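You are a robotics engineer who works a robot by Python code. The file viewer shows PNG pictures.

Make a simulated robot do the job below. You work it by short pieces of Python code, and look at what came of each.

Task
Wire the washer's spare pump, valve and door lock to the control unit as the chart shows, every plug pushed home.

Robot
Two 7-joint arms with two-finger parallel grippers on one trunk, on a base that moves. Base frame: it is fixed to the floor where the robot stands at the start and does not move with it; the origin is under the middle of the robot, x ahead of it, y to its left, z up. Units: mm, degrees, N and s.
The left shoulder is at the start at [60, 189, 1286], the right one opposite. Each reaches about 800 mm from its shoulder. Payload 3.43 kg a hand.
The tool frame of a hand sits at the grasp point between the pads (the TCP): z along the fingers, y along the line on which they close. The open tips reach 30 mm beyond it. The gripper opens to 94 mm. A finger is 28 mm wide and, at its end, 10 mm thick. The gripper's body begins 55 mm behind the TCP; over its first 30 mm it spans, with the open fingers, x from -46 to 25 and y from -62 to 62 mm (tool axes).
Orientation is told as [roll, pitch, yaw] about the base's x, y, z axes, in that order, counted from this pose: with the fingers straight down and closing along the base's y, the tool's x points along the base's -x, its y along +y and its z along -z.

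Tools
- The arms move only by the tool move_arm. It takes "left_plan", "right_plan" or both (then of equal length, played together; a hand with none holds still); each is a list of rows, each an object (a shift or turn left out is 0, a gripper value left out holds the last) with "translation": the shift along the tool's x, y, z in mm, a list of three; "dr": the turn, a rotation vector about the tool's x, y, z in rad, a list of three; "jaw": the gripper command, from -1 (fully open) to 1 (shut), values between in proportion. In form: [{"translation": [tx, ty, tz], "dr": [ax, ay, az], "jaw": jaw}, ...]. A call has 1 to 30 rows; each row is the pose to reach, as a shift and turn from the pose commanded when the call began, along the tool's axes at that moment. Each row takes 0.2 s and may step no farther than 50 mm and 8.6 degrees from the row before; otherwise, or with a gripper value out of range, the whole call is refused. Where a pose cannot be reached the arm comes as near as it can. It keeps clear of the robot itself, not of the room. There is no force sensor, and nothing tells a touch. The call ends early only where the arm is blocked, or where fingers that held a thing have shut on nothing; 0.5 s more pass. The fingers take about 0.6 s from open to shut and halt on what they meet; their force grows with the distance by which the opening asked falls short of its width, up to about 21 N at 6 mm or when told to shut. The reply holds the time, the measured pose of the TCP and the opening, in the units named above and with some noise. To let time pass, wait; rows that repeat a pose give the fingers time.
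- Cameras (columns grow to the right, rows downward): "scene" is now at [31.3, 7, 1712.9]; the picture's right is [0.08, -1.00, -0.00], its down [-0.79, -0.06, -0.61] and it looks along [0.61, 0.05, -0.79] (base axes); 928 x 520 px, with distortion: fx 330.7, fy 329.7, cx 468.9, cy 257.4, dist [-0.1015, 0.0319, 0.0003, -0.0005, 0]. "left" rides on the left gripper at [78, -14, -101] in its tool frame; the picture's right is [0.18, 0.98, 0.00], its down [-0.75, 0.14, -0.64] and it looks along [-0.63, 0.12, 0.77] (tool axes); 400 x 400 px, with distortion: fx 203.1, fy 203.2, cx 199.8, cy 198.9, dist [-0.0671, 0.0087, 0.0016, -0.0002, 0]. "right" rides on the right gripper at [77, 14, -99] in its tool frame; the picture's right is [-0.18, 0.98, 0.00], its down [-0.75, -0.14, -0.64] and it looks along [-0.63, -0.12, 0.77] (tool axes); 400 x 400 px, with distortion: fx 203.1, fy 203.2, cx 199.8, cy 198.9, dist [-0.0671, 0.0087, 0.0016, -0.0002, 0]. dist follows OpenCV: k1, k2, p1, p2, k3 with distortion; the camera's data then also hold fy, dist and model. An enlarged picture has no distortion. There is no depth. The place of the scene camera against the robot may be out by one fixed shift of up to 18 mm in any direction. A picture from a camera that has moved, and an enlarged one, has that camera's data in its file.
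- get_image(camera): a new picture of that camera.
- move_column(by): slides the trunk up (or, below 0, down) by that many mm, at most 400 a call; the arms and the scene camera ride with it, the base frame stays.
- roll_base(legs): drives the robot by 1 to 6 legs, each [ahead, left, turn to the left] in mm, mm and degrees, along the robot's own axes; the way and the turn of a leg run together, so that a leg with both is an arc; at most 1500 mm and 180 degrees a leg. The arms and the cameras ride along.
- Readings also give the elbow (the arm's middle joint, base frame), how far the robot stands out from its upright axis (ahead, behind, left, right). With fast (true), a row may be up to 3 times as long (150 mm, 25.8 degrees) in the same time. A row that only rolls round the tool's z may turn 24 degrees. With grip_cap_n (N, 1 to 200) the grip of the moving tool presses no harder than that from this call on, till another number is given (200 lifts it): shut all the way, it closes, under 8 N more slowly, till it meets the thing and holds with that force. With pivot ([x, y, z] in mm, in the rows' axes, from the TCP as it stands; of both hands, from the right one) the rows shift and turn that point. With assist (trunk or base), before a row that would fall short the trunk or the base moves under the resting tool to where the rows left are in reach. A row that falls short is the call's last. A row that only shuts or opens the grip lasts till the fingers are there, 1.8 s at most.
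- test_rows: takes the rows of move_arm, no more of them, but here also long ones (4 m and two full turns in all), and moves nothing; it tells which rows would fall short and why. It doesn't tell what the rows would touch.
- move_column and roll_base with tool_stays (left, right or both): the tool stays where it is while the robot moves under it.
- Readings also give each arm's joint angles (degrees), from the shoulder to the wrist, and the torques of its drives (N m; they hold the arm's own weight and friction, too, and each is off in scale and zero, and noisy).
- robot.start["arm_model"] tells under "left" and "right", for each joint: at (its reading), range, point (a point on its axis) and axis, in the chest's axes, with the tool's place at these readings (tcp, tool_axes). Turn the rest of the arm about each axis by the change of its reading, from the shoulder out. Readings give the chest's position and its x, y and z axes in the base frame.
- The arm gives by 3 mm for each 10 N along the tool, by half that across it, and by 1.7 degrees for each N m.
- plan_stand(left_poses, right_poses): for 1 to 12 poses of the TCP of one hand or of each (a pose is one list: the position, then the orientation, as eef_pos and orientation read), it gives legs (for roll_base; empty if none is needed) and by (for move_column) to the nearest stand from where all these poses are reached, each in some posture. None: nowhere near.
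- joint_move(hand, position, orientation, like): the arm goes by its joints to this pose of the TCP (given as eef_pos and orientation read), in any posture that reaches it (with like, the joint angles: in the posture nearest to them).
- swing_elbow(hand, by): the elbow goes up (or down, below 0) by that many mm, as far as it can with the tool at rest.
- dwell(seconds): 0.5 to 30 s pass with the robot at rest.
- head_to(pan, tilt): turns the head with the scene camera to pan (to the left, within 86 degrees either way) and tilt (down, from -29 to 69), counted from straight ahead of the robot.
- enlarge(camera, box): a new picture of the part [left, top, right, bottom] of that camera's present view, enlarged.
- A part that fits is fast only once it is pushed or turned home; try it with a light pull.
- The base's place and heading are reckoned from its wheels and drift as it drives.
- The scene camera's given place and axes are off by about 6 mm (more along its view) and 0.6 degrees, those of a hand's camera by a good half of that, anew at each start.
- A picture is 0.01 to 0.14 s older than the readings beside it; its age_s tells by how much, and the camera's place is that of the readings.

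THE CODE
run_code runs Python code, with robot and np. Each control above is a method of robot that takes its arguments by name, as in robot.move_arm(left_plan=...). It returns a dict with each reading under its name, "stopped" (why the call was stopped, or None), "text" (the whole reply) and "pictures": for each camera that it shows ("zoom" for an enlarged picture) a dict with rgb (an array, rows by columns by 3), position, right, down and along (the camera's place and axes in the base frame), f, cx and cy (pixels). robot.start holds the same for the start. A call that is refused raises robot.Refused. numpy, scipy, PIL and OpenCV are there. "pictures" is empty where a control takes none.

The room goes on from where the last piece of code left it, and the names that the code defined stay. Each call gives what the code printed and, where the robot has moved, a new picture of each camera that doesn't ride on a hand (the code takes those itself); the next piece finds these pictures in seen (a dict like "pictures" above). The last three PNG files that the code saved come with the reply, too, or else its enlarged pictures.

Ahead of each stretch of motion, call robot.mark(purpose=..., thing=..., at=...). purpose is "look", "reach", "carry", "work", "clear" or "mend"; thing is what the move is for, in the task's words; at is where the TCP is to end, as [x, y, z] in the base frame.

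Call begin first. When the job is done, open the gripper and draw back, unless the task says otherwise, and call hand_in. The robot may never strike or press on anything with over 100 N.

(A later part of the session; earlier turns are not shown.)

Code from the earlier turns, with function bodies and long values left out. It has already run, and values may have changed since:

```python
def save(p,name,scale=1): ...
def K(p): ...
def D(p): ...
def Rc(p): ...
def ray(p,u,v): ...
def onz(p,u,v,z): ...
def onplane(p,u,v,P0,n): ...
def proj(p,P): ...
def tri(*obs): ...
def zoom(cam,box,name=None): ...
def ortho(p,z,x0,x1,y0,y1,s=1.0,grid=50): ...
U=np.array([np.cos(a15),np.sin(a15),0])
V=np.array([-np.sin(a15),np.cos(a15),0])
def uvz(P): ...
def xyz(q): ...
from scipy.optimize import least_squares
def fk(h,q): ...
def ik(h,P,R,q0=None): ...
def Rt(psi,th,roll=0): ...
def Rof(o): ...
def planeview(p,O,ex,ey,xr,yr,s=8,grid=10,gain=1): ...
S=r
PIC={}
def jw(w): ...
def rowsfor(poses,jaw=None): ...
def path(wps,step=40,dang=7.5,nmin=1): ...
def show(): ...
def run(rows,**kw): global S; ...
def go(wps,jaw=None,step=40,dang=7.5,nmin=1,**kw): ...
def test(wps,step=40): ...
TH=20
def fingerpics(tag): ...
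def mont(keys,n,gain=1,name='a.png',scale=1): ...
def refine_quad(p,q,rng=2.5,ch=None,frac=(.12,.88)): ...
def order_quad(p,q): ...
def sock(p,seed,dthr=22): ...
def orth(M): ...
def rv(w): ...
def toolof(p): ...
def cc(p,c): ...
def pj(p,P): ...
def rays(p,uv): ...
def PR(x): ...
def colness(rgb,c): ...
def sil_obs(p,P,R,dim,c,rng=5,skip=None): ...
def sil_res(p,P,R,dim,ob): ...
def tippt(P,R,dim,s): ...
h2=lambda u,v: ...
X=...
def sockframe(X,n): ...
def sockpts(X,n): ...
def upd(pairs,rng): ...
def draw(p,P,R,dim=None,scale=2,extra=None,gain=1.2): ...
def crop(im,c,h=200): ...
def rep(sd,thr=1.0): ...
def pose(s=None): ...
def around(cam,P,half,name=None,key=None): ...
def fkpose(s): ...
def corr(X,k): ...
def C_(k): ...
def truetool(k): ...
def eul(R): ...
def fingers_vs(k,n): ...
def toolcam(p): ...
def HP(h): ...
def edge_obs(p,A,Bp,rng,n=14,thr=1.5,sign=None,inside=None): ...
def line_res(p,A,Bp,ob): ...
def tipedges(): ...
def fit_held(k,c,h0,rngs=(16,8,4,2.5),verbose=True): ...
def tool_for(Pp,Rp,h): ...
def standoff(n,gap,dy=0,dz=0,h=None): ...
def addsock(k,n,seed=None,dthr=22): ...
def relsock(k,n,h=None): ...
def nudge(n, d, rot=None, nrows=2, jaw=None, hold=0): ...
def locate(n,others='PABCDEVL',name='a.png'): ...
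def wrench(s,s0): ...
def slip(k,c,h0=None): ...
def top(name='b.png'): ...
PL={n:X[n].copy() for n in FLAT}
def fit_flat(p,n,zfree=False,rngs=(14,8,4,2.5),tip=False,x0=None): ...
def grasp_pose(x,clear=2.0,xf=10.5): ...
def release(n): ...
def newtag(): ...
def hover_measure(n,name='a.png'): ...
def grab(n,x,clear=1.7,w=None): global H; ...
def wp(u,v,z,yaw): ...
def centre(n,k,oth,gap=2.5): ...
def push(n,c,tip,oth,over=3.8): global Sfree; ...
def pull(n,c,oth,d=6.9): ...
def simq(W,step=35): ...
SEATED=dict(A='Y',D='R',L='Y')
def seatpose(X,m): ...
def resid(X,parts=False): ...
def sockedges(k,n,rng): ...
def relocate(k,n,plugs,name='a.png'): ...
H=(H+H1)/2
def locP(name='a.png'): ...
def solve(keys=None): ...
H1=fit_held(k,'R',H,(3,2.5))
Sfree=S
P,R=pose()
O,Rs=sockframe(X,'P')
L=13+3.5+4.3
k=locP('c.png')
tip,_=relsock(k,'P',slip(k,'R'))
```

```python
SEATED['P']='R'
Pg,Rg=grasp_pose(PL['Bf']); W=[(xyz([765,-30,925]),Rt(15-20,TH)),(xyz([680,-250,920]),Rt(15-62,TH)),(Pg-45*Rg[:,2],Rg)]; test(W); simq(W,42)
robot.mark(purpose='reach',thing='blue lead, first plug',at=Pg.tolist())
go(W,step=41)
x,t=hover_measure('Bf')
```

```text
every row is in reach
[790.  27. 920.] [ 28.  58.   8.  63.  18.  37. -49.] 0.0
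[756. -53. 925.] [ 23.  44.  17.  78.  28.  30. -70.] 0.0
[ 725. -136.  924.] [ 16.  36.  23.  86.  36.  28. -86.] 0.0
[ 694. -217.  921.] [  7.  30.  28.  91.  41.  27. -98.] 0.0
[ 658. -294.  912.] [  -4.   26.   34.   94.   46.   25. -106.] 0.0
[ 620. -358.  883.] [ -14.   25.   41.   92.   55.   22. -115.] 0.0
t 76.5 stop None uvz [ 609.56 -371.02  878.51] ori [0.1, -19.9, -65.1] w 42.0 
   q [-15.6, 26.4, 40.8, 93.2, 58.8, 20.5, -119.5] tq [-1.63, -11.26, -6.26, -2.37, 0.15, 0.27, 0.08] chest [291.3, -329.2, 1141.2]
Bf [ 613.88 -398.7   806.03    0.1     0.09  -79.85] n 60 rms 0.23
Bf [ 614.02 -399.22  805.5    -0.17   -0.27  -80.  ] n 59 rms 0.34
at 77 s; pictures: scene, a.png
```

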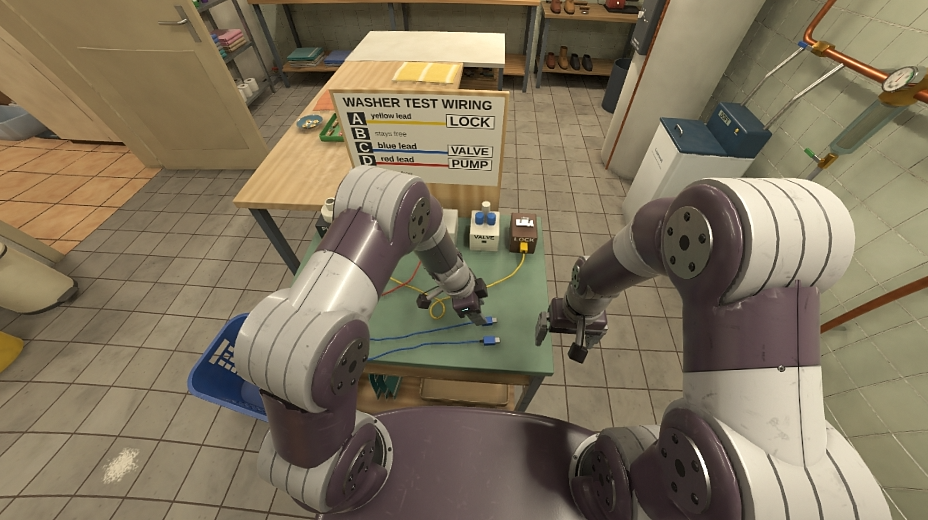

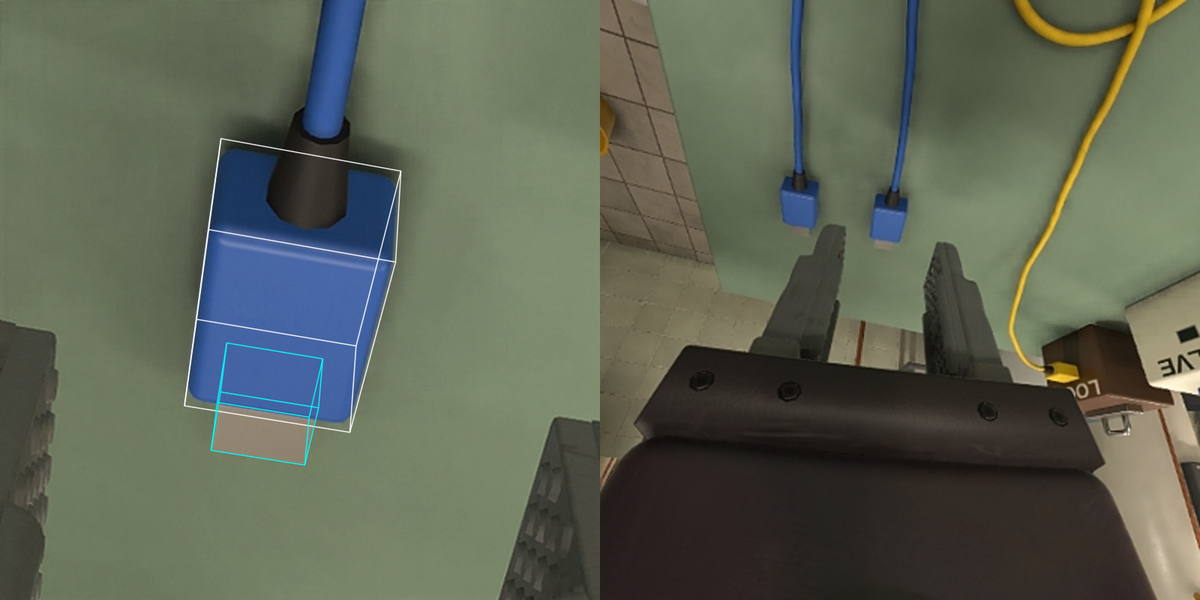

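```python
t=grab('Bf',x,clear=2.3,w=38); Hg=H.copy(); tg=t
Ps,Rs=standoff('C',10)
W=[wp(628,-398,850,-78),wp(715,-330,895,-52),wp(780,-215,888,-18),wp(796,-163,858,-2),(Ps,Rs)]
simq(W,32); test(W,32)
```

```text
t 78.6 stop None uvz [ 612.17 -388.57  832.5 ] ori [-0.2, -20.1, -64.9] w 19.0 
   q [-17.9, 32.2, 46.7, 83.8, 65.6, 19.1, -124.3] tq [-1.44, -11.95, -6.34, -2.12, 0.13, 0.28, 0.13] chest [291.3, -329.2, 1141.2]
held [ 12.21  -0.15 -27.44   0.26  -0.13  -0.  ] +- [0.46 0.07 0.35 0.3  0.23 0.11] n 36 [12, 6] rms 0.5
[ 623. -387.  872.] [ -17.   31.   39.   90.   57.   20. -114.] 0.0
[ 664. -362.  908.] [-13.  32.  28.  93.  48.  21. -96.] 0.0
[ 711. -316.  922.] [ -7.  36.  21.  92.  39.  21. -78.] 0.0
[ 742. -269.  921.] [ -2.  40.  17.  90.  33.  19. -63.] 0.0
[ 766. -219.  916.] [  2.  44.  13.  89.  24.  18. -44.] 0.0
[ 779. -167.  893.] [  6.  50.  11.  86.  14.  15. -24.] 0.0
[ 804. -160.  871.] [  6.  58.   8.  79.   6.  17. -11.] 0.0
every row is in reach
at 79 s; pictures: scene, a.png
```

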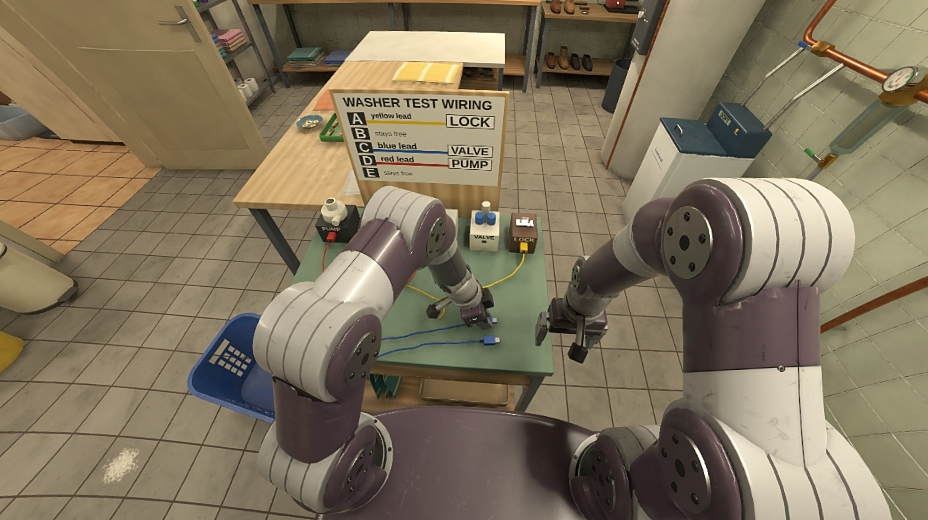

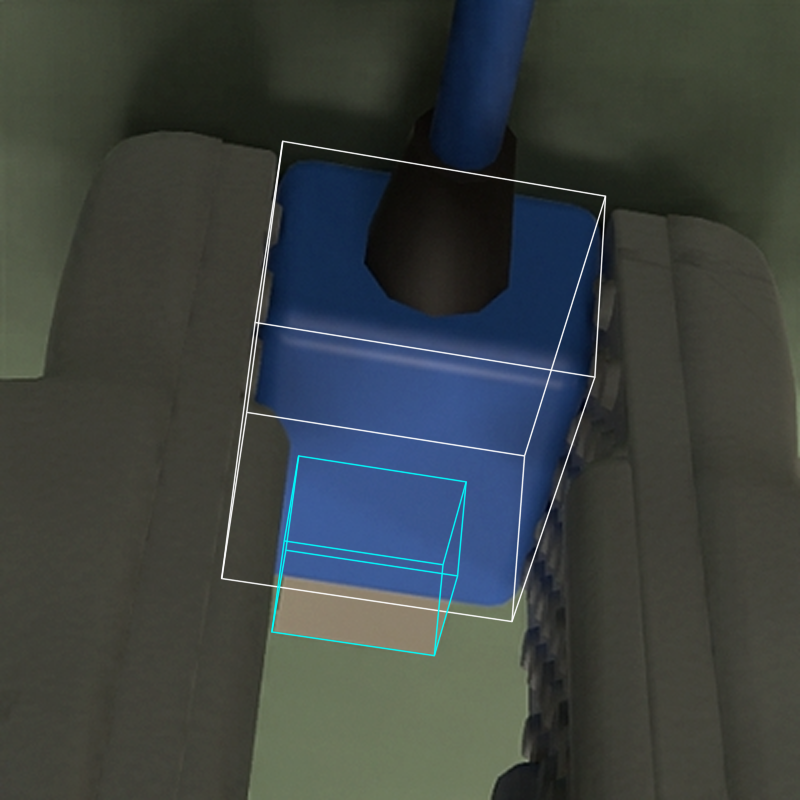

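```python
robot.mark(purpose='carry',thing='blue lead, plug to socket C',at=Ps.tolist())
go(W,step=32)
def locC(name='a.png'):
    k=locate('C','BE',None); relocate(k,'C','A',name); return k
k=locC(); H1=fit_held(k,'B',H,(6,4,2.5)); relsock(k,'C'); relsock(k,'C',H1); save(PIC[k[:-1]+'full'],'c.png',2)
```

```text
t 81.9 stop None uvz [ 804.96 -160.06  870.2 ] ori [-0.4, -19.9, 14.9] w 19.0 
   q [6.2, 57.2, 7.5, 79.5, 6.8, 16.4, -12.1] tq [-1.85, -16.07, -6.82, -3.59, 0.16, -0.35, 0.07] chest [291.1, -327.3, 1142.5]
l35 used ['E', 'e01:-0.3', 'e03:2.0'] e [ 0.73  1.7  -0.96 -0.07  0.02 -0.03]
['e01:-0.3', 'e03:0.0']
['e01:-0.2', 'e03:0.0']
['e01:-0.2', 'e03:0.0']
e_l35 [ 0.67  1.92 -0.99 -0.01  0.04 -0.01] [0.17 0.42 0.06 0.13 0.05 0.02] {('S', 'l35_E', 'E'): 0.08, ('E', 'l35_H', 'C', 0): 0.07, ('SP', 'l35_seatA', 'A'): 0.24}
held [ 11.91  -0.17 -27.21   0.28  -0.12  -0.34] +- [0.46 0.07 0.35 0.3  0.23 0.11] n 35 [12, 6] rms 0.51
tip rel socket [-8.96  0.87  1.04] body front [-21.96   0.91   1.03] angles [-0.17 -0.02 -0.16]
tip rel socket [-9.26  0.69  1.26] body front [-22.26   0.81   1.26] angles [-0.15 -0.02 -0.5 ]
at 82 s; pictures: scene, a.png, c.png
```

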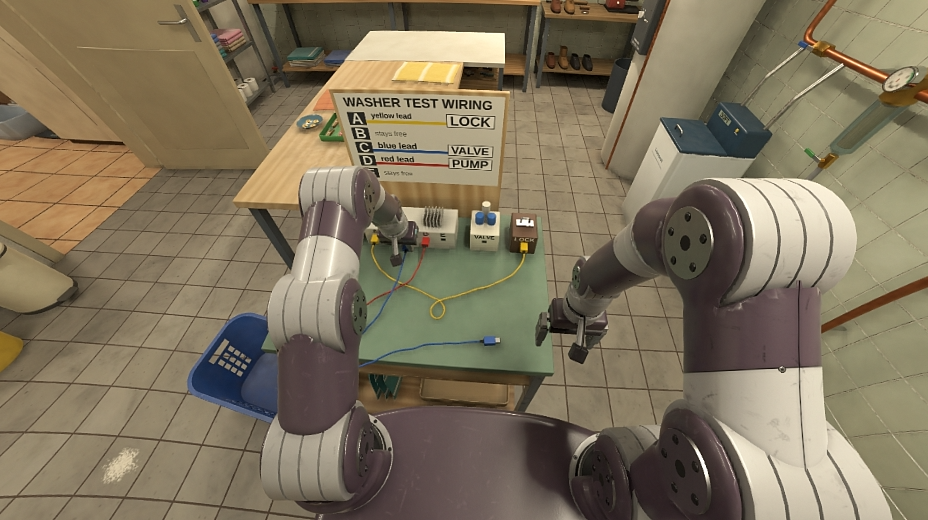

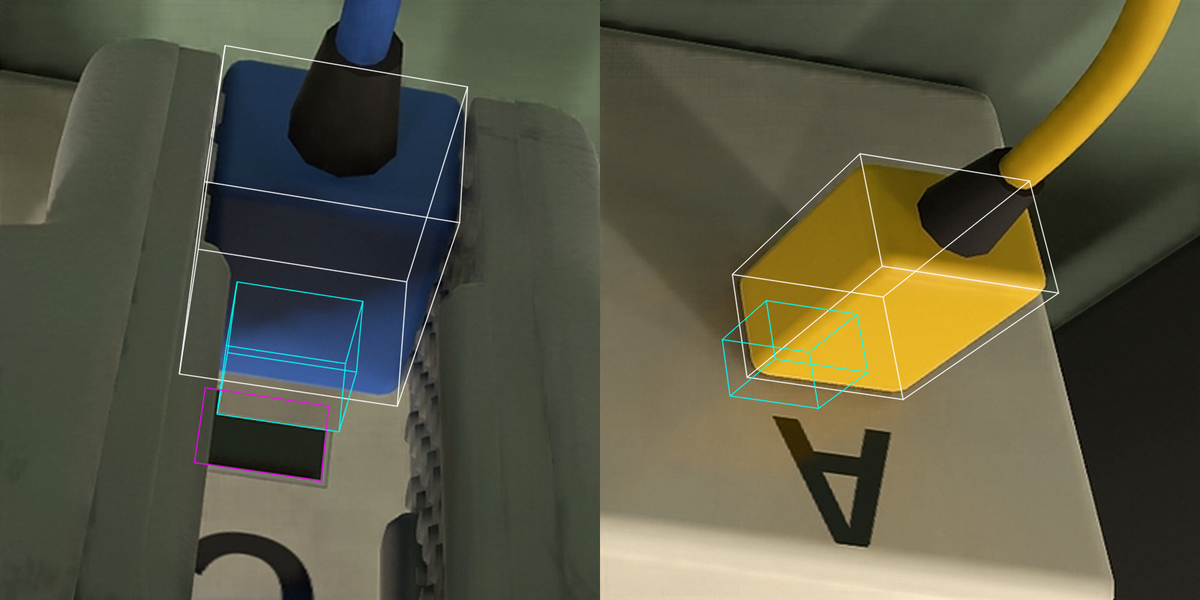

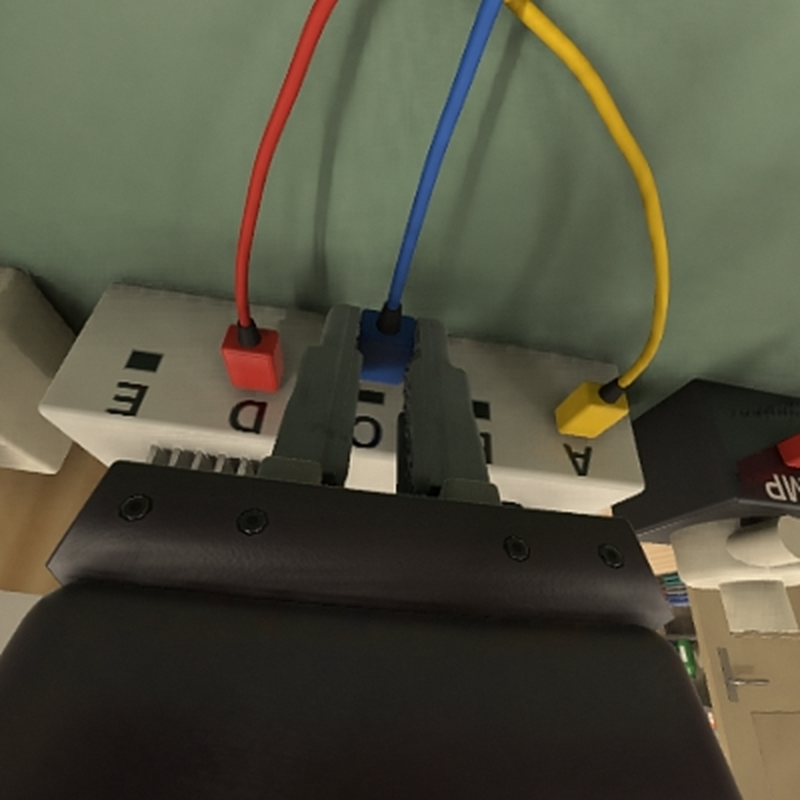

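```python
H=(H+H1)/2
def stroke(n,tip,over=4.3):
    global Sfree
    Sfree=S; P,R=pose(); O,Rs=sockframe(X,n); L=13-tip[0]+over
    run(rowsfor([(P+Rs@[L*s,-.8*tip[1],-.8*tip[2]],R) for s in [.08,.24,.44,.64,.84,1]])); print('F',wrench(S,Sfree))
robot.mark(purpose='work',thing='blue plug into socket C',at=standoff('C',-13)[0].tolist())
nudge('C',[6,-.75,-1.1],None,2); k=locC('b.png'); tip,_=relsock(k,'C')
if np.abs(tip[1:]).max()<1.0 and tip[0]<-2:
    stroke('C',tip); k=locC(); relsock(k,'C',slip(k,'B'))
```

```text
t 83.4 stop None uvz [ 810.96 -160.33  870.34] ori [-0.4, -19.9, 14.8] w 19.0 
   q [6.0, 58.5, 7.0, 77.8, 6.4, 17.4, -11.6] tq [-1.83, -16.34, -6.99, -3.14, 0.07, -0.4, 0.09] chest [291.2, -327.4, 1142.5]
l36 used ['E', 'e01:0.2', 'e03:0.5'] e [ 0.04  0.03 -0.51  0.01 -0.03 -0.02]
['e01:0.2', 'e03:-0.0']
['e01:-0.2', 'e03:0.0']
['e01:-0.2', 'e03:0.0']
e_l36 [ 0.07  0.14 -0.47  0.07 -0.03 -0.05] [0.16 0.4  0.06 0.13 0.05 0.02] {('S', 'l36_E', 'E'): 0.06, ('E', 'l36_H', 'C', 0): 0.1, ('SP', 'l36_seatA', 'A'): 0.28}
tip rel socket [-3.52 -0.59 -0.61] body front [-16.52  -0.48  -0.61] angles [-0.19  0.03 -0.49]
t 85.0 stop None uvz [ 828.3  -160.48  870.29] ori [-0.5, -19.3, 14.8] w 18.8 
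   q [5.9, 62.4, 4.7, 71.8, 4.9, 22.3, -9.9] tq [-1.94, -17.84, -8.34, -5.5, 0.21, -2.31, 0.12] chest [290.1, -328.3, 1139.8]
F [ 7.11  0.46 -1.7 ]
l37 used ['B', 'E'] e [ 0.57  0.7  -0.99 -0.03  0.04 -0.03]
[]
[]
[]
e_l37 [ 0.55  0.74 -0.99 -0.01  0.05 -0.03] [0.2  0.33 0.06 0.12 0.06 0.02] {('S', 'l37_B', 'B'): 0.25, ('S', 'l37_E', 'E'): 0.05, ('SP', 'l37_seatA', 'A'): 0.27}
slip in hand [-0.02 -0.02  0.    0.06 -0.1  -0.13]
tip rel socket [13.44 -0.1  -0.03] body front [0.44 0.04 0.05] angles [-0.18  0.36 -0.6 ]
at 85 s; pictures: scene, b.png, a.png
```

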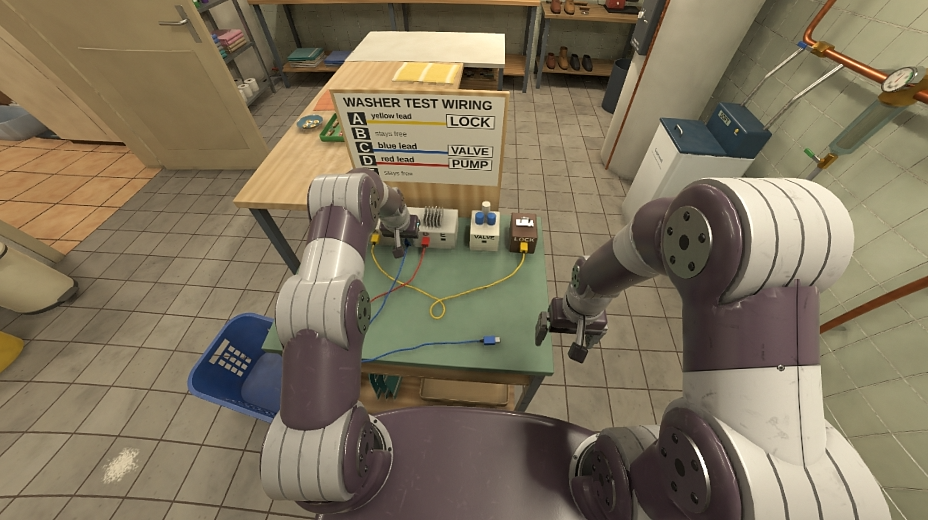

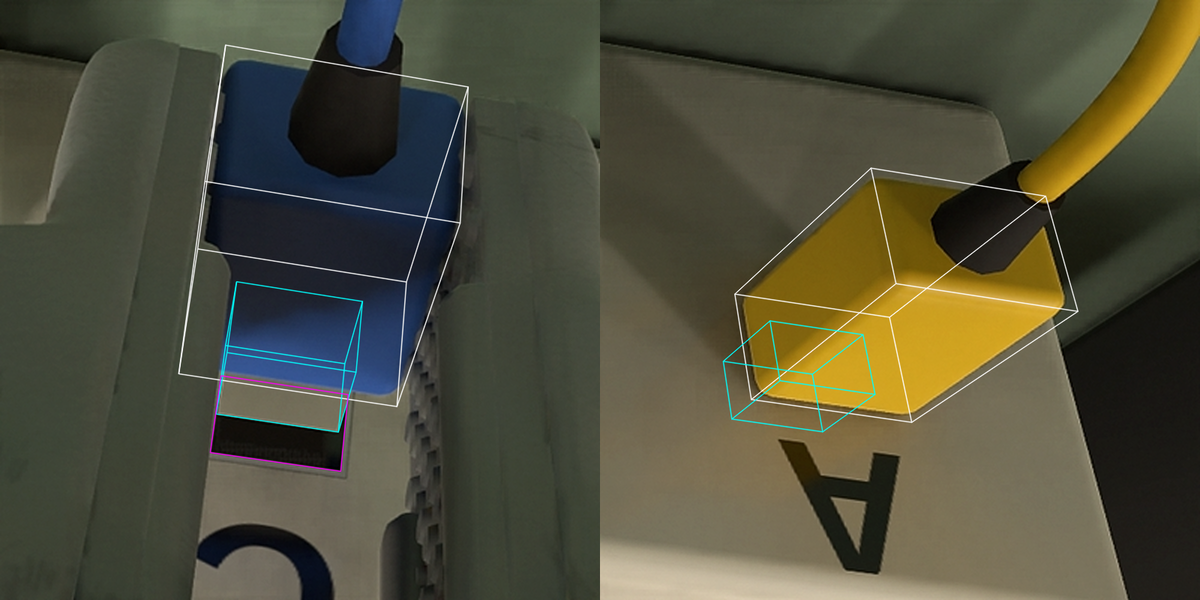

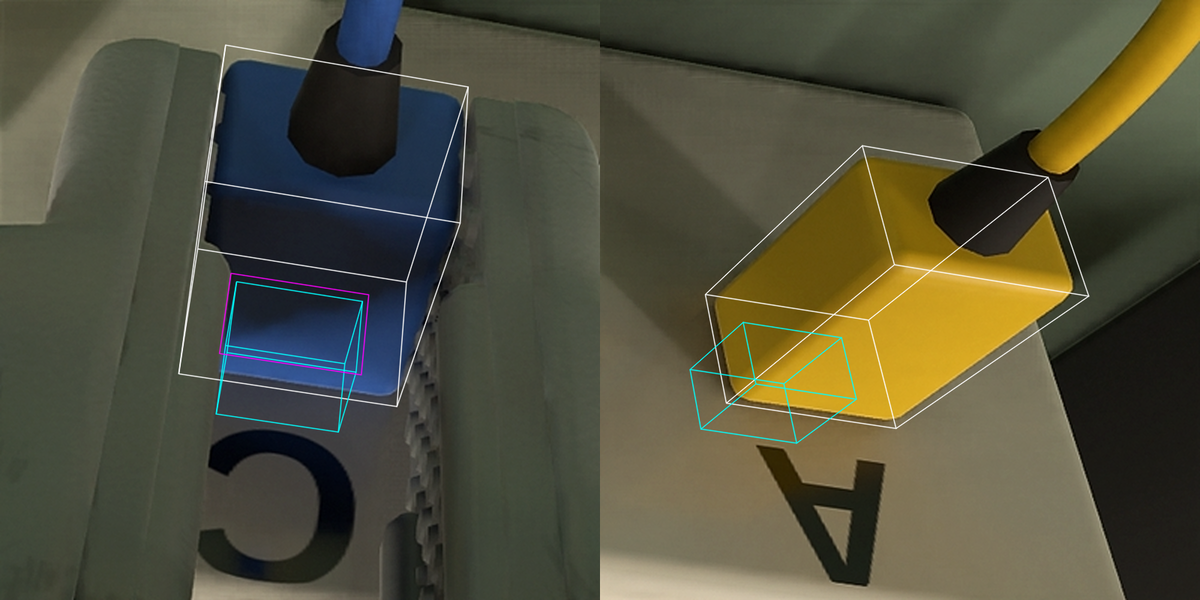

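```python
def release(n,w=42):
    P,R=pose(); P2=P+1.8*U
    robot.mark(purpose='clear',thing='plug in socket '+dict(P='PUMP',V='VALVE',L='LOCK').get(n,n),at=(P2-45*R[:,2]).tolist())
    run(rowsfor([(P2,R),(P2,R),(P2-6*R[:,2],R),(P2-24*R[:,2],R),(P2-45*R[:,2],R)],jw(w)))
nudge('C',[-6.8,0,0],None,2); print('F',wrench(S,Sfree))
k=locC(None); tip,_=relsock(k,'C',slip(k,'B'))
if tip[0]>12.6:
    release('C',37); SEATED['C']='B'
    around('left',sockframe(X,'C')[0]-10*U-25*V,60,'a.png')
around('scene',xyz([600,-410,808]),77,None,'s8_RB'); X['e_s8']=np.zeros(6)
PL['Bn']=fit_flat(C_('s8_RB'),'Bn',rngs=(10,6,3,2.5))
top()
Pg,Rg=grasp_pose(PL['Bn']); W=[(xyz([720,-240,925]),Rt(15-42,TH)),(Pg-45*Rg[:,2],Rg)]; test(W+[(Pg,Rg)]); simq(W+[(Pg,Rg)],42)
```

```text
t 85.7 stop None uvz [ 827.12 -161.3   870.2 ] ori [-0.4, -20.0, 14.8] w 18.8 
   q [5.8, 61.3, 5.4, 73.3, 5.2, 20.4, -10.2] tq [-1.89, -16.13, -6.2, -2.34, 0.13, 0.37, 0.01] chest [293.1, -327.6, 1140.5]
F [-3.25 -0.42  1.27]
l38 used ['B', 'E'] e [ 1.09  0.98 -0.06 -0.05  0.06 -0.06]
[]
[]
[]
e_l38 [ 1.22  1.01 -0.02 -0.03  0.02 -0.07] [0.2  0.34 0.06 0.12 0.06 0.02] {('S', 'l38_B', 'B'): 0.27, ('S', 'l38_E', 'E'): 0.09, ('SP', 'l38_seatA', 'A'): 0.27}
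slip in hand [-0.02 -0.01  0.01 -0.05 -0.1  -0.23]
tip rel socket [13.44 -0.15  0.07] body front [ 0.44 -0.    0.  ] angles [-0.2  -0.3  -0.66]
t 87.2 stop None uvz [ 809.93 -159.6   912.  ] ori [-0.5, -20.3, 14.8] w 36.9 
   q [6.0, 53.2, 6.3, 79.9, 5.4, 20.9, -10.4] tq [-1.5, -15.24, -7.37, -3.82, 0.01, -0.3, 0.08] chest [291.3, -327.5, 1140.9]
Bn [ 562.27 -408.36  806.04    0.01   -0.16  -83.73] n 38 rms 0.26
every row is in reach
[ 796. -172.  919.] [  6.  50.   8.  83.  14.  20. -27.] 0.0
[ 766. -199.  924.] [  5.  43.  14.  88.  27.  20. -52.] 0.0
[ 729. -232.  925.] [  3.  36.  21.  91.  37.  21. -75.] 0.0
[ 674. -275.  921.] [ -2.  27.  31.  96.  48.  20. -95.] 0.0
[ 600. -331.  905.] [ -11.   14.   48.   97.   60.   19. -114.] 0.0
[ 559. -378.  878.] [ -19.   13.   57.   92.   64.   19. -125.] 0.0
[ 561. -396.  834.] [ -22.   19.   64.   81.   71.   18. -130.] 0.0
at 87 s; pictures: scene, a.png, b.png
```

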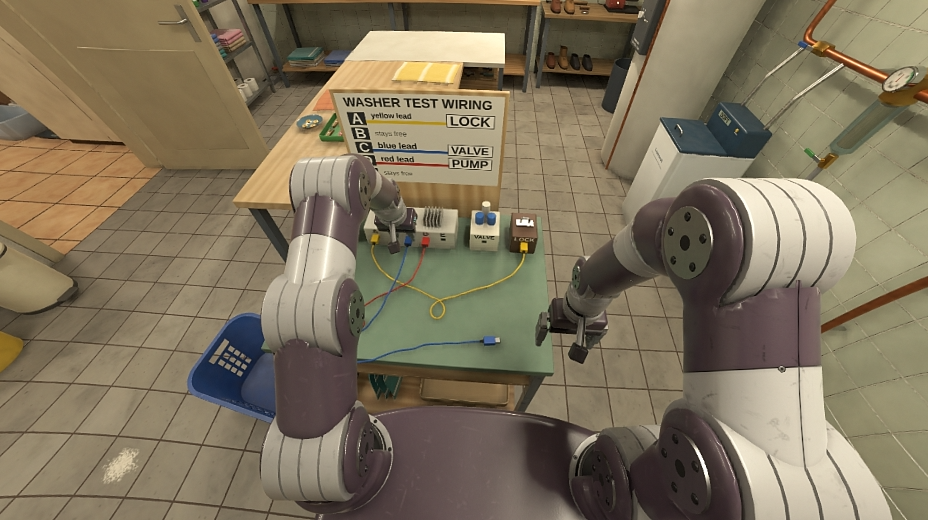

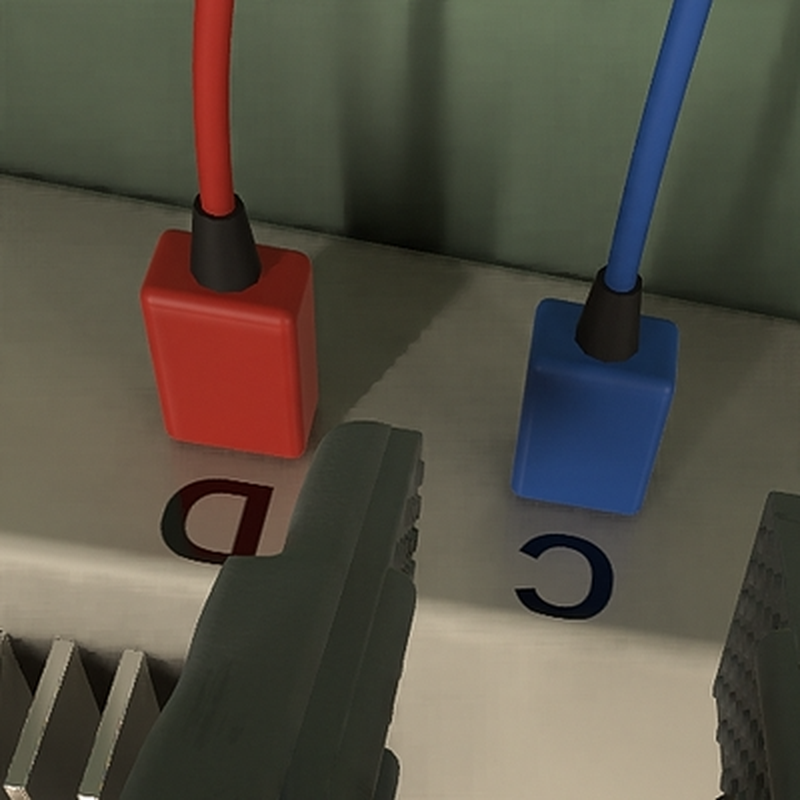

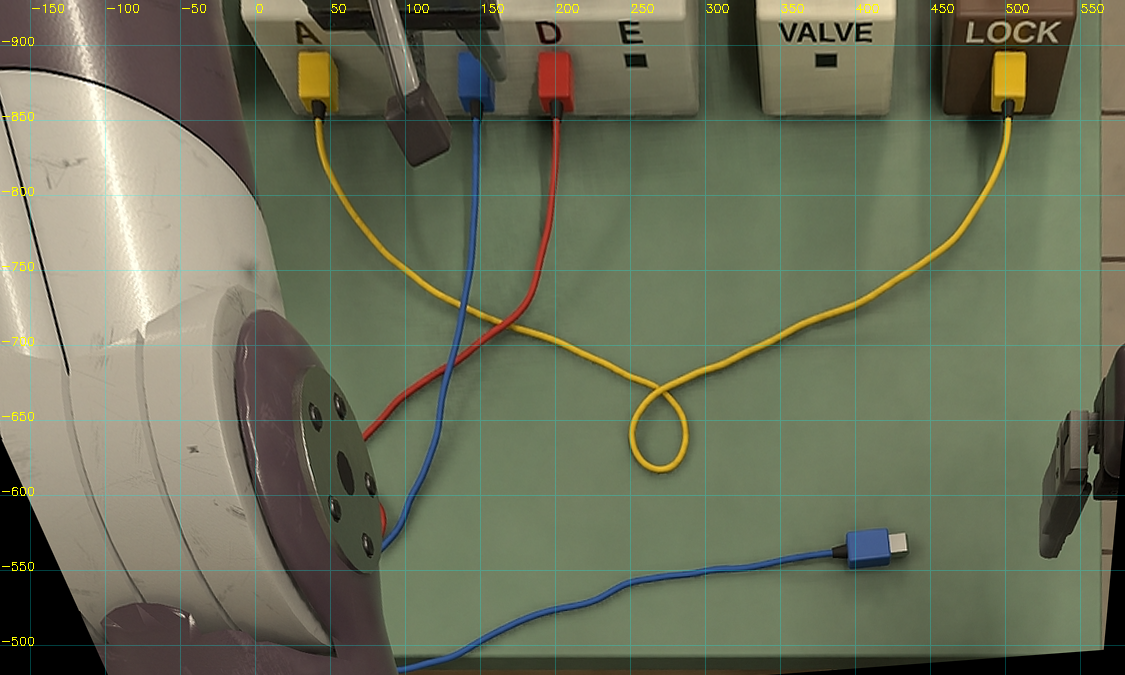

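```python
robot.mark(purpose='reach',thing='blue lead, second plug',at=Pg.tolist())
go(W,jaw=jw(41))
x,t=hover_measure('Bn','b.png')
if np.abs(x-PL['Bn']).max()<4:
    t=grab('Bn',x,clear=2.2); Hg=H.copy(); tg=t
    Ps,Rs=standoff('V',10)
    W=[wp(578,-406,846,-82),wp(680,-392,885,-55),wp(785,-381,852,-6),(Ps,Rs)]
    simq(W,32); test(W,32)
```

```text
t 90.1 stop None uvz [ 557.65 -380.59  875.36] ori [0.1, -20.1, -69.2] w 41.0 
   q [-19.3, 16.0, 54.1, 94.0, 68.1, 19.2, -129.8] tq [-1.29, -10.75, -6.0, -1.99, 0.2, 0.37, 0.09] chest [291.1, -328.2, 1142.7]
Bn [ 560.36 -408.86  806.05   -0.36   -0.66  -83.89] n 59 rms 0.38
Bn [ 560.31 -408.54  806.36   -0.24   -0.39  -83.76] n 59 rms 0.36
t 92.2 stop None uvz [ 560.95 -395.74  835.2 ] ori [-0.3, -19.6, -68.2] w 19.0 
   q [-21.9, 21.2, 60.0, 84.6, 73.5, 17.7, -132.1] tq [-1.81, -10.69, -5.25, -2.11, 0.21, 0.35, 0.06] chest [290.9, -328.3, 1142.7]
held [ 13.44  -0.19 -29.55   0.57   0.02  -0.03] +- [0.48 0.08 0.36 0.32 0.24 0.12] n 36 [12, 6] rms 0.61
[ 576. -393.  875.] [ -20.   21.   49.   92.   64.   19. -123.] 0.0
[ 633. -384.  907.] [-18.  27.  34.  96.  55.  18. -99.] 0.0
[ 686. -380.  914.] [-17.  37.  21.  95.  43.  16. -73.] 0.0
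[ 716. -380.  905.] [-18.  45.  11.  95.  28.  11. -41.] 0.0
[ 745. -379.  891.] [-19.  52.   7.  90.  -4.  12.   7.] 0.0
[ 788. -379.  877.] [-20.  60.   5.  76. -17.  20.  32.] 0.0
every row is in reach
at 92 s; pictures: scene, b.png, a.png
```

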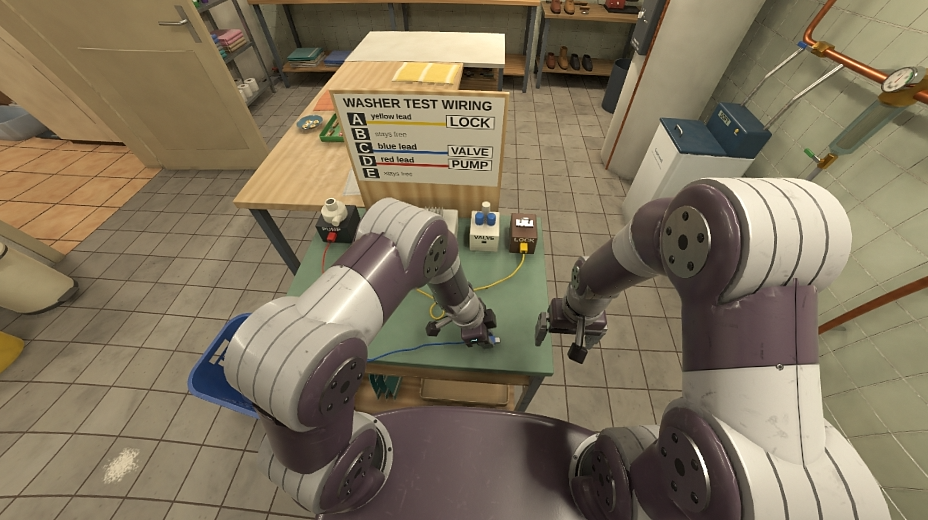

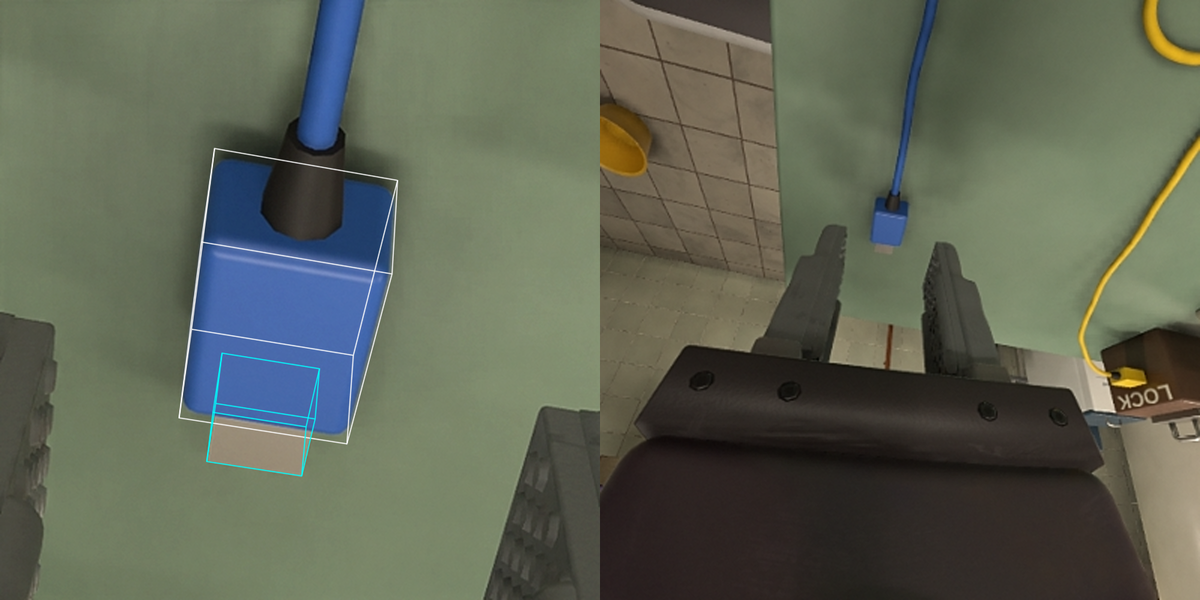

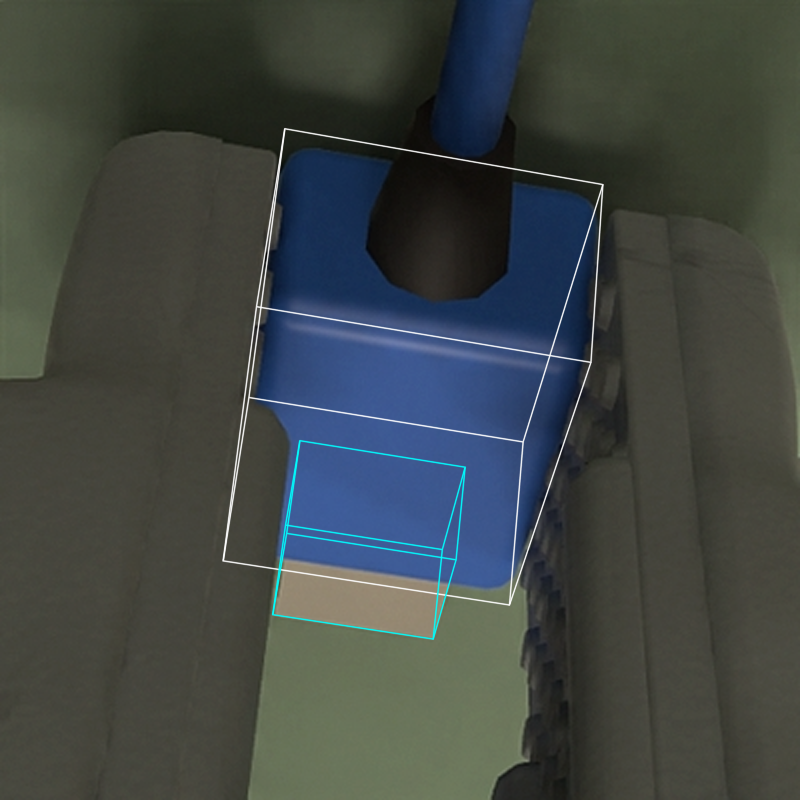

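```python
W=[wp(578,-406,846,-83),wp(700,-392,885,-62),wp(768,-384,868,-28),wp(798,-380.5,849,-4),(Ps,Rs)]
robot.mark(purpose='carry',thing='blue lead, plug to VALVE',at=Ps.tolist())
go(W,step=32)
def locV(name='a.png'):
    k=locate('V','E',None); relocate(k,'V','L',name); return k
k=locV(); H1=fit_held(k,'B',H,(6,4,2.5)); relsock(k,'V'); relsock(k,'V',H1); save(PIC[k[:-1]+'full'],'c.png',2)
```

```text
t 95.6 stop None uvz [ 803.36 -380.68  876.38] ori [-1.2, -20.1, 15.1] w 19.0 
   q [-19.4, 62.2, 4.8, 72.1, -15.8, 22.8, 33.4] tq [-1.76, -16.78, -7.29, -3.66, -0.06, -0.39, 0.1] chest [291.7, -327.8, 1141.7]
l41 used ['E', 'e01:-0.9', 'e03:2.2'] e [ 0.52 -0.77  0.75  0.07  0.01 -0.02]
['e01:-0.9', 'e03:0.0']
['e01:-1.4', 'e03:0.1']
['e01:-1.4', 'e03:0.1']
e_l41 [ 0.99 -0.49  0.39  0.18 -0.13  0.03] [0.17 0.57 0.05 0.18 0.05 0.03] {('S', 'l41_E', 'E'): 0.23, ('E', 'l41_H', 'V', 0): 0.14, ('SP', 'l41_seatL', 'L'): 0.24}
held [ 13.12  -0.21 -29.36   0.33   0.09  -0.38] +- [0.47 0.08 0.36 0.32 0.24 0.13] n 36 [12, 6] rms 0.68
tip rel socket [-9.31 -0.73  1.8 ] body front [-22.31  -0.66   1.78] angles [-0.55 -0.09 -0.29]
tip rel socket [-9.64 -0.92  1.96] body front [-22.64  -0.77   1.95] angles [-0.78 -0.03 -0.64]
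at 96 s; pictures: scene, a.png, c.png
```

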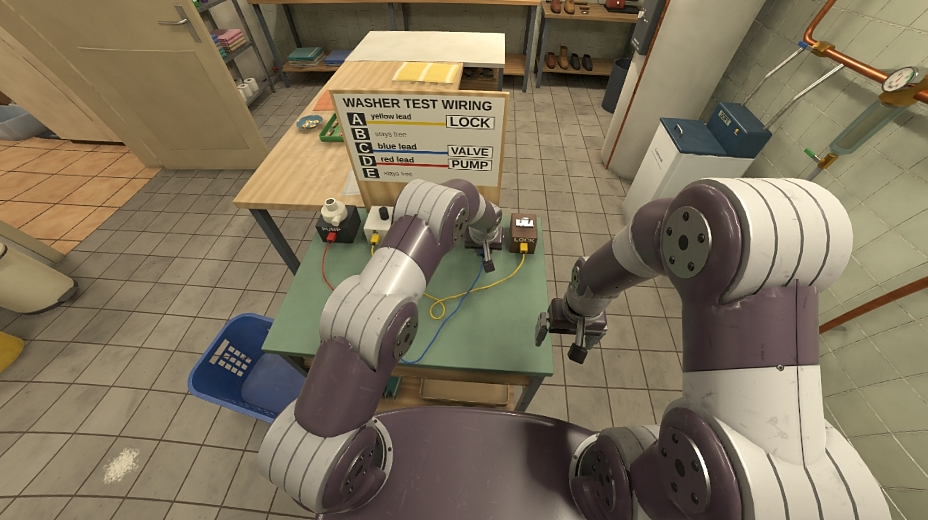

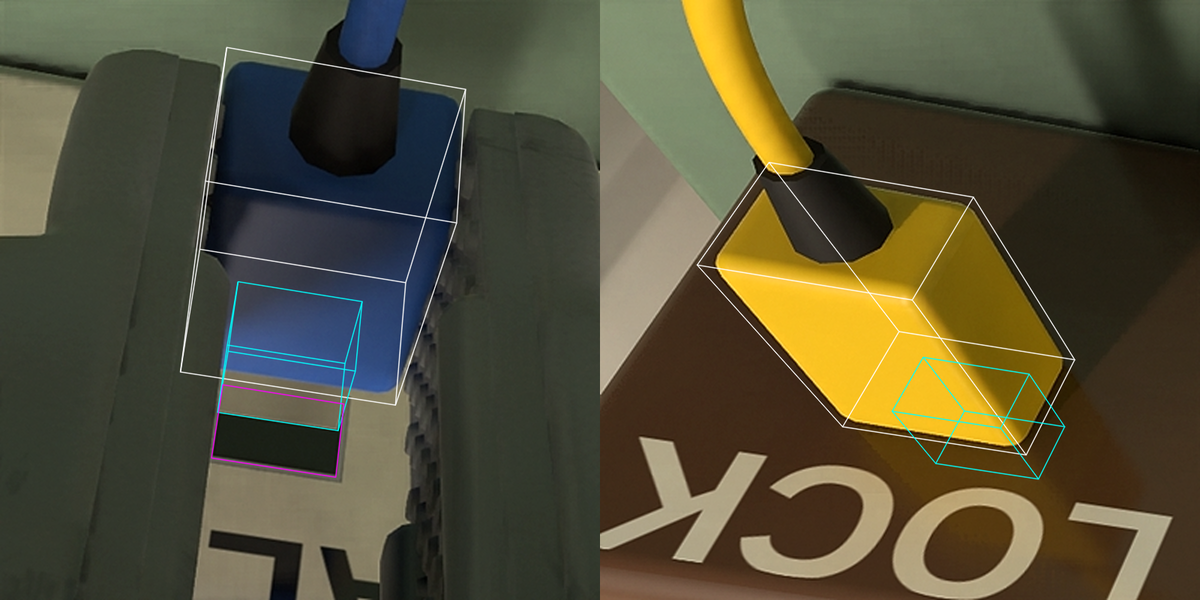

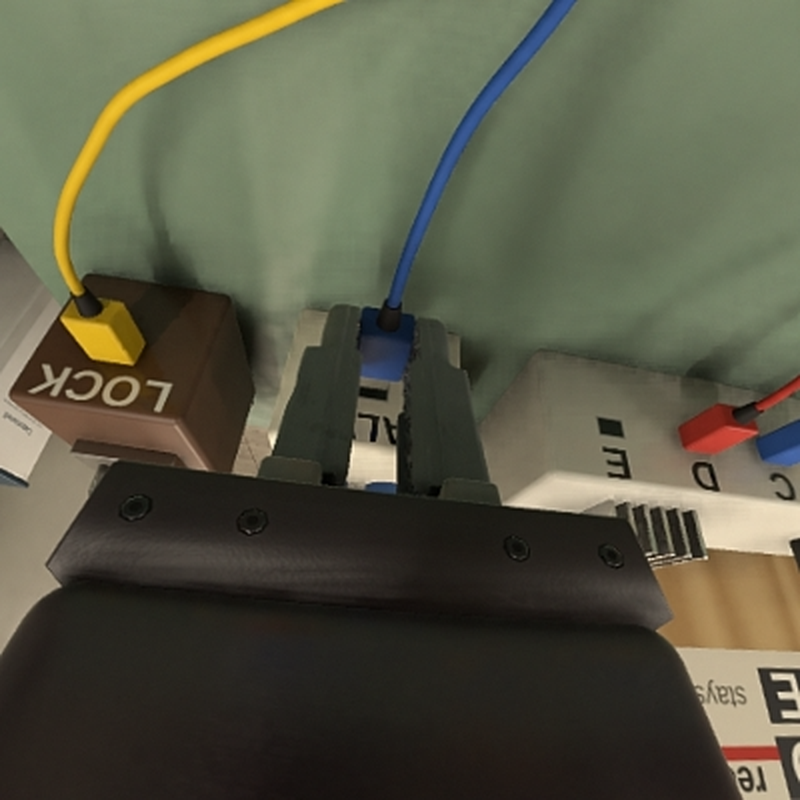

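```python
H=(H+H1)/2; X['V'][2]=0.1
robot.mark(purpose='work',thing='blue plug into VALVE',at=standoff('V',-13)[0].tolist())
nudge('V',[6,.75,-1.8],[.5,0,.3],2); k=locV('b.png'); tip,_=relsock(k,'V')
if np.abs(tip[1:]).max()<1.0 and tip[0]<-2:
    stroke('V',tip); k=locV(); relsock(k,'V',slip(k,'B'))
```

```text
t 96.5 stop None uvz [ 808.   -379.37  874.5 ] ori [-0.5, -20.3, 15.2] w 19.0 
   q [-19.3, 63.5, 4.3, 70.3, -16.6, 24.2, 34.2] tq [-1.38, -16.58, -7.12, -3.6, -0.04, -0.38, 0.14] chest [291.5, -328.0, 1141.7]
l42 used ['E', 'e01:-0.7', 'e03:1.5'] e [ 0.1  -0.36  0.19  0.03  0.02 -0.01]
['e01:-0.7', 'e03:-0.0']
['e01:-0.6', 'e03:0.0']
['e01:-0.6', 'e03:0.0']
e_l42 [ 0.09 -0.19  0.17  0.08  0.02 -0.01] [0.14 0.42 0.05 0.13 0.04 0.03] {('S', 'l42_E', 'E'): 0.33, ('E', 'l42_H', 'V', 0): 0.11, ('SP', 'l42_seatL', 'L'): 0.24}
tip rel socket [-4.64  0.65  0.77] body front [-17.64   0.66   0.75] angles [ 0.05 -0.07 -0.06]
t 98.0 stop None uvz [ 826.83 -379.8   873.47] ori [-0.3, -19.6, 15.2] w 18.9 
   q [-18.6, 68.4, 1.5, 63.4, -13.0, 29.4, 29.6] tq [-0.26, -19.29, -9.01, -5.43, -0.65, -2.12, 0.13] chest [290.8, -327.9, 1142.9]
F [4.89 0.51 1.56]
l43 used ['E'] e [-0.14 -0.28 -0.14  0.01 -0.01 -0.04]
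[]
[]
[]
e_l43 [-0.09 -0.07 -0.53  0.04 -0.08 -0.1 ] [0.4  0.37 0.05 0.13 0.09 0.02] {('S', 'l43_E', 'E'): 0.17, ('SP', 'l43_seatL', 'L'): 0.26}
slip in hand [-0.12  0.04  0.01  0.11  0.01  0.21]
tip rel socket [13.26 -0.05 -0.18] body front [ 0.26 -0.08 -0.03] angles [0.2  0.67 0.17]
at 98 s; pictures: scene, b.png, a.png
```

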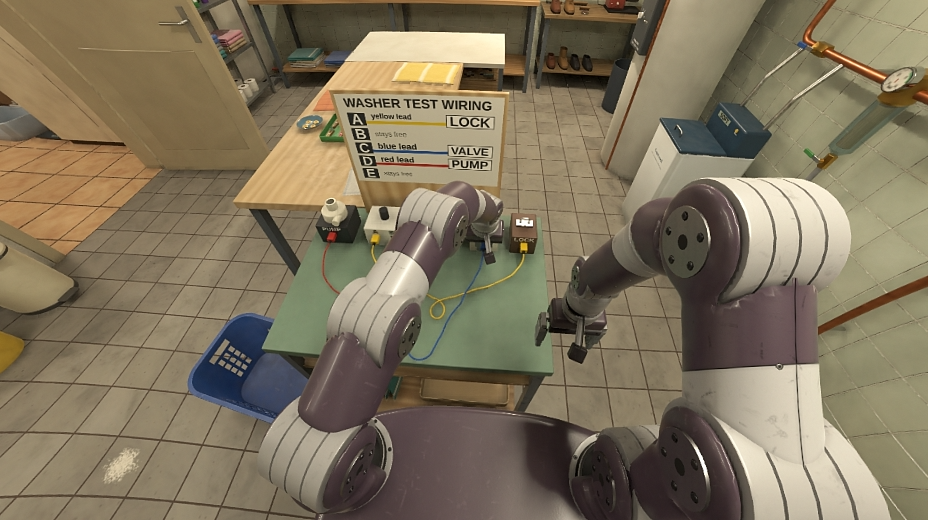

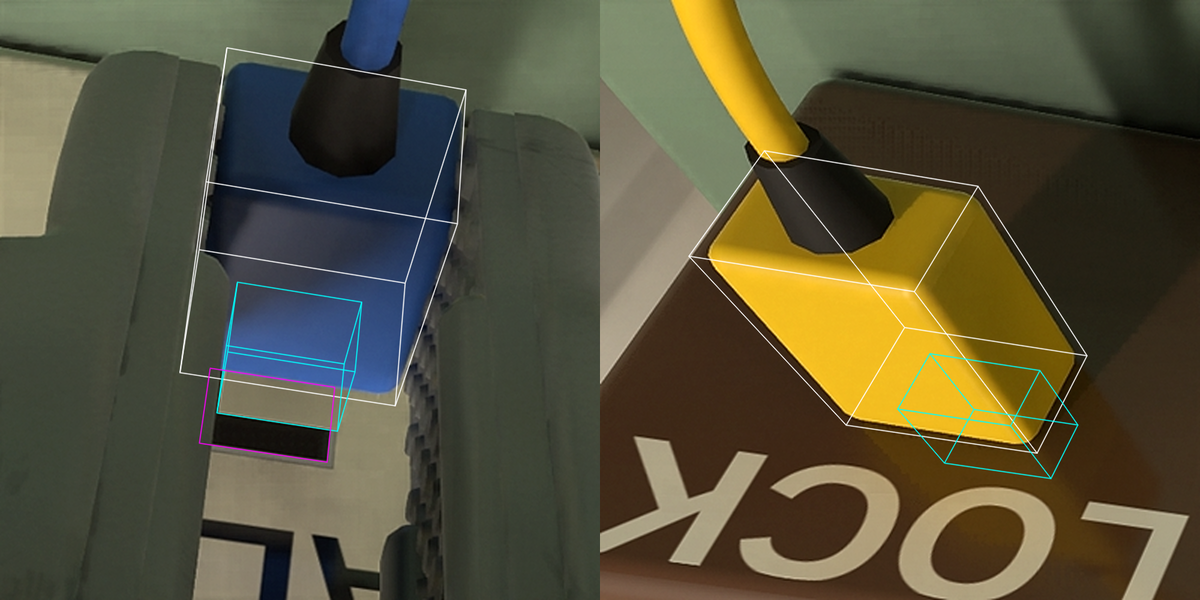

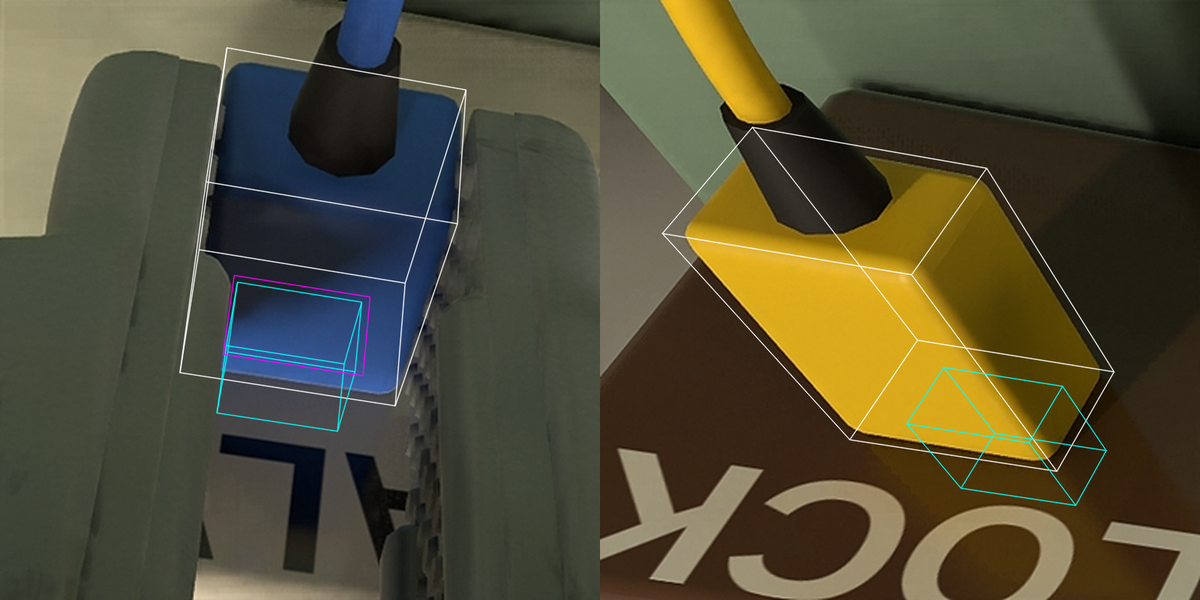

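```python
nudge('V',[-6.8,0,0],None,2); print('F',wrench(S,Sfree))
k=locV(None); tip,_=relsock(k,'V',slip(k,'B'))
if tip[0]>12.6:
    release('V'); SEATED['V']='B'
    W=[(xyz([740,-320,975]),Rt(15,10)),(xyz([570,-70,1010]),Rt(15,0))]; test(W)
    robot.mark(purpose='clear',thing='wired leads',at=W[-1][0].tolist())
    go(W,jaw=-1)
top('a.png')
around('scene',xyz([840,-70,845]),77,'b.png','s9_a'); around('scene',xyz([840,-370,845]),77,'c.png','s9_b');
```

```text
t 98.6 stop None uvz [ 826.46 -379.79  873.11] ori [-0.5, -20.5, 15.4] w 18.9 
   q [-18.9, 67.0, 2.4, 65.1, -14.8, 27.3, 31.7] tq [-3.37, -17.62, -6.94, -2.71, 0.26, 0.49, 0.07] chest [292.8, -326.9, 1142.9]
F [-6.98 -1.38  4.74]
l44 used ['E'] e [-0.13 -0.28 -0.13  0.01 -0.   -0.02]
[]
[]
[]
e_l44 [-0.11 -0.17 -0.41  0.04 -0.05 -0.04] [0.38 0.37 0.05 0.13 0.09 0.02] {('S', 'l44_E', 'E'): 0.12, ('SP', 'l44_seatL', 'L'): 0.22}
slip in hand [ 0.03  0.09 -0.1   0.41 -0.06  0.24]
tip rel socket [13.54  0.07 -0.16] body front [ 0.54  0.01 -0.22] angles [ 0.41 -0.29  0.27]
t 100.1 stop None uvz [ 811.1  -379.77  915.79] ori [-0.5, -20.0, 15.3] w 41.8 
   q [-19.2, 59.3, 3.1, 71.3, -13.9, 28.4, 31.2] tq [-1.18, -16.51, -7.59, -3.7, 0.03, -0.27, 0.06] chest [291.3, -328.4, 1142.3]
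every row is in reach
t 103.2 stop None uvz [ 569.46  -69.11 1007.95] ori [0.2, -0.2, 14.8] w 93.5 
   q [23.7, 17.6, 11.2, 116.1, -1.3, 35.1, -22.3] tq [-1.32, -9.89, -5.46, -2.92, 0.01, 0.14, 0.1] chest [291.3, -327.2, 1142.9]
at 103 s; pictures: scene, a.png, b.png, c.png
```

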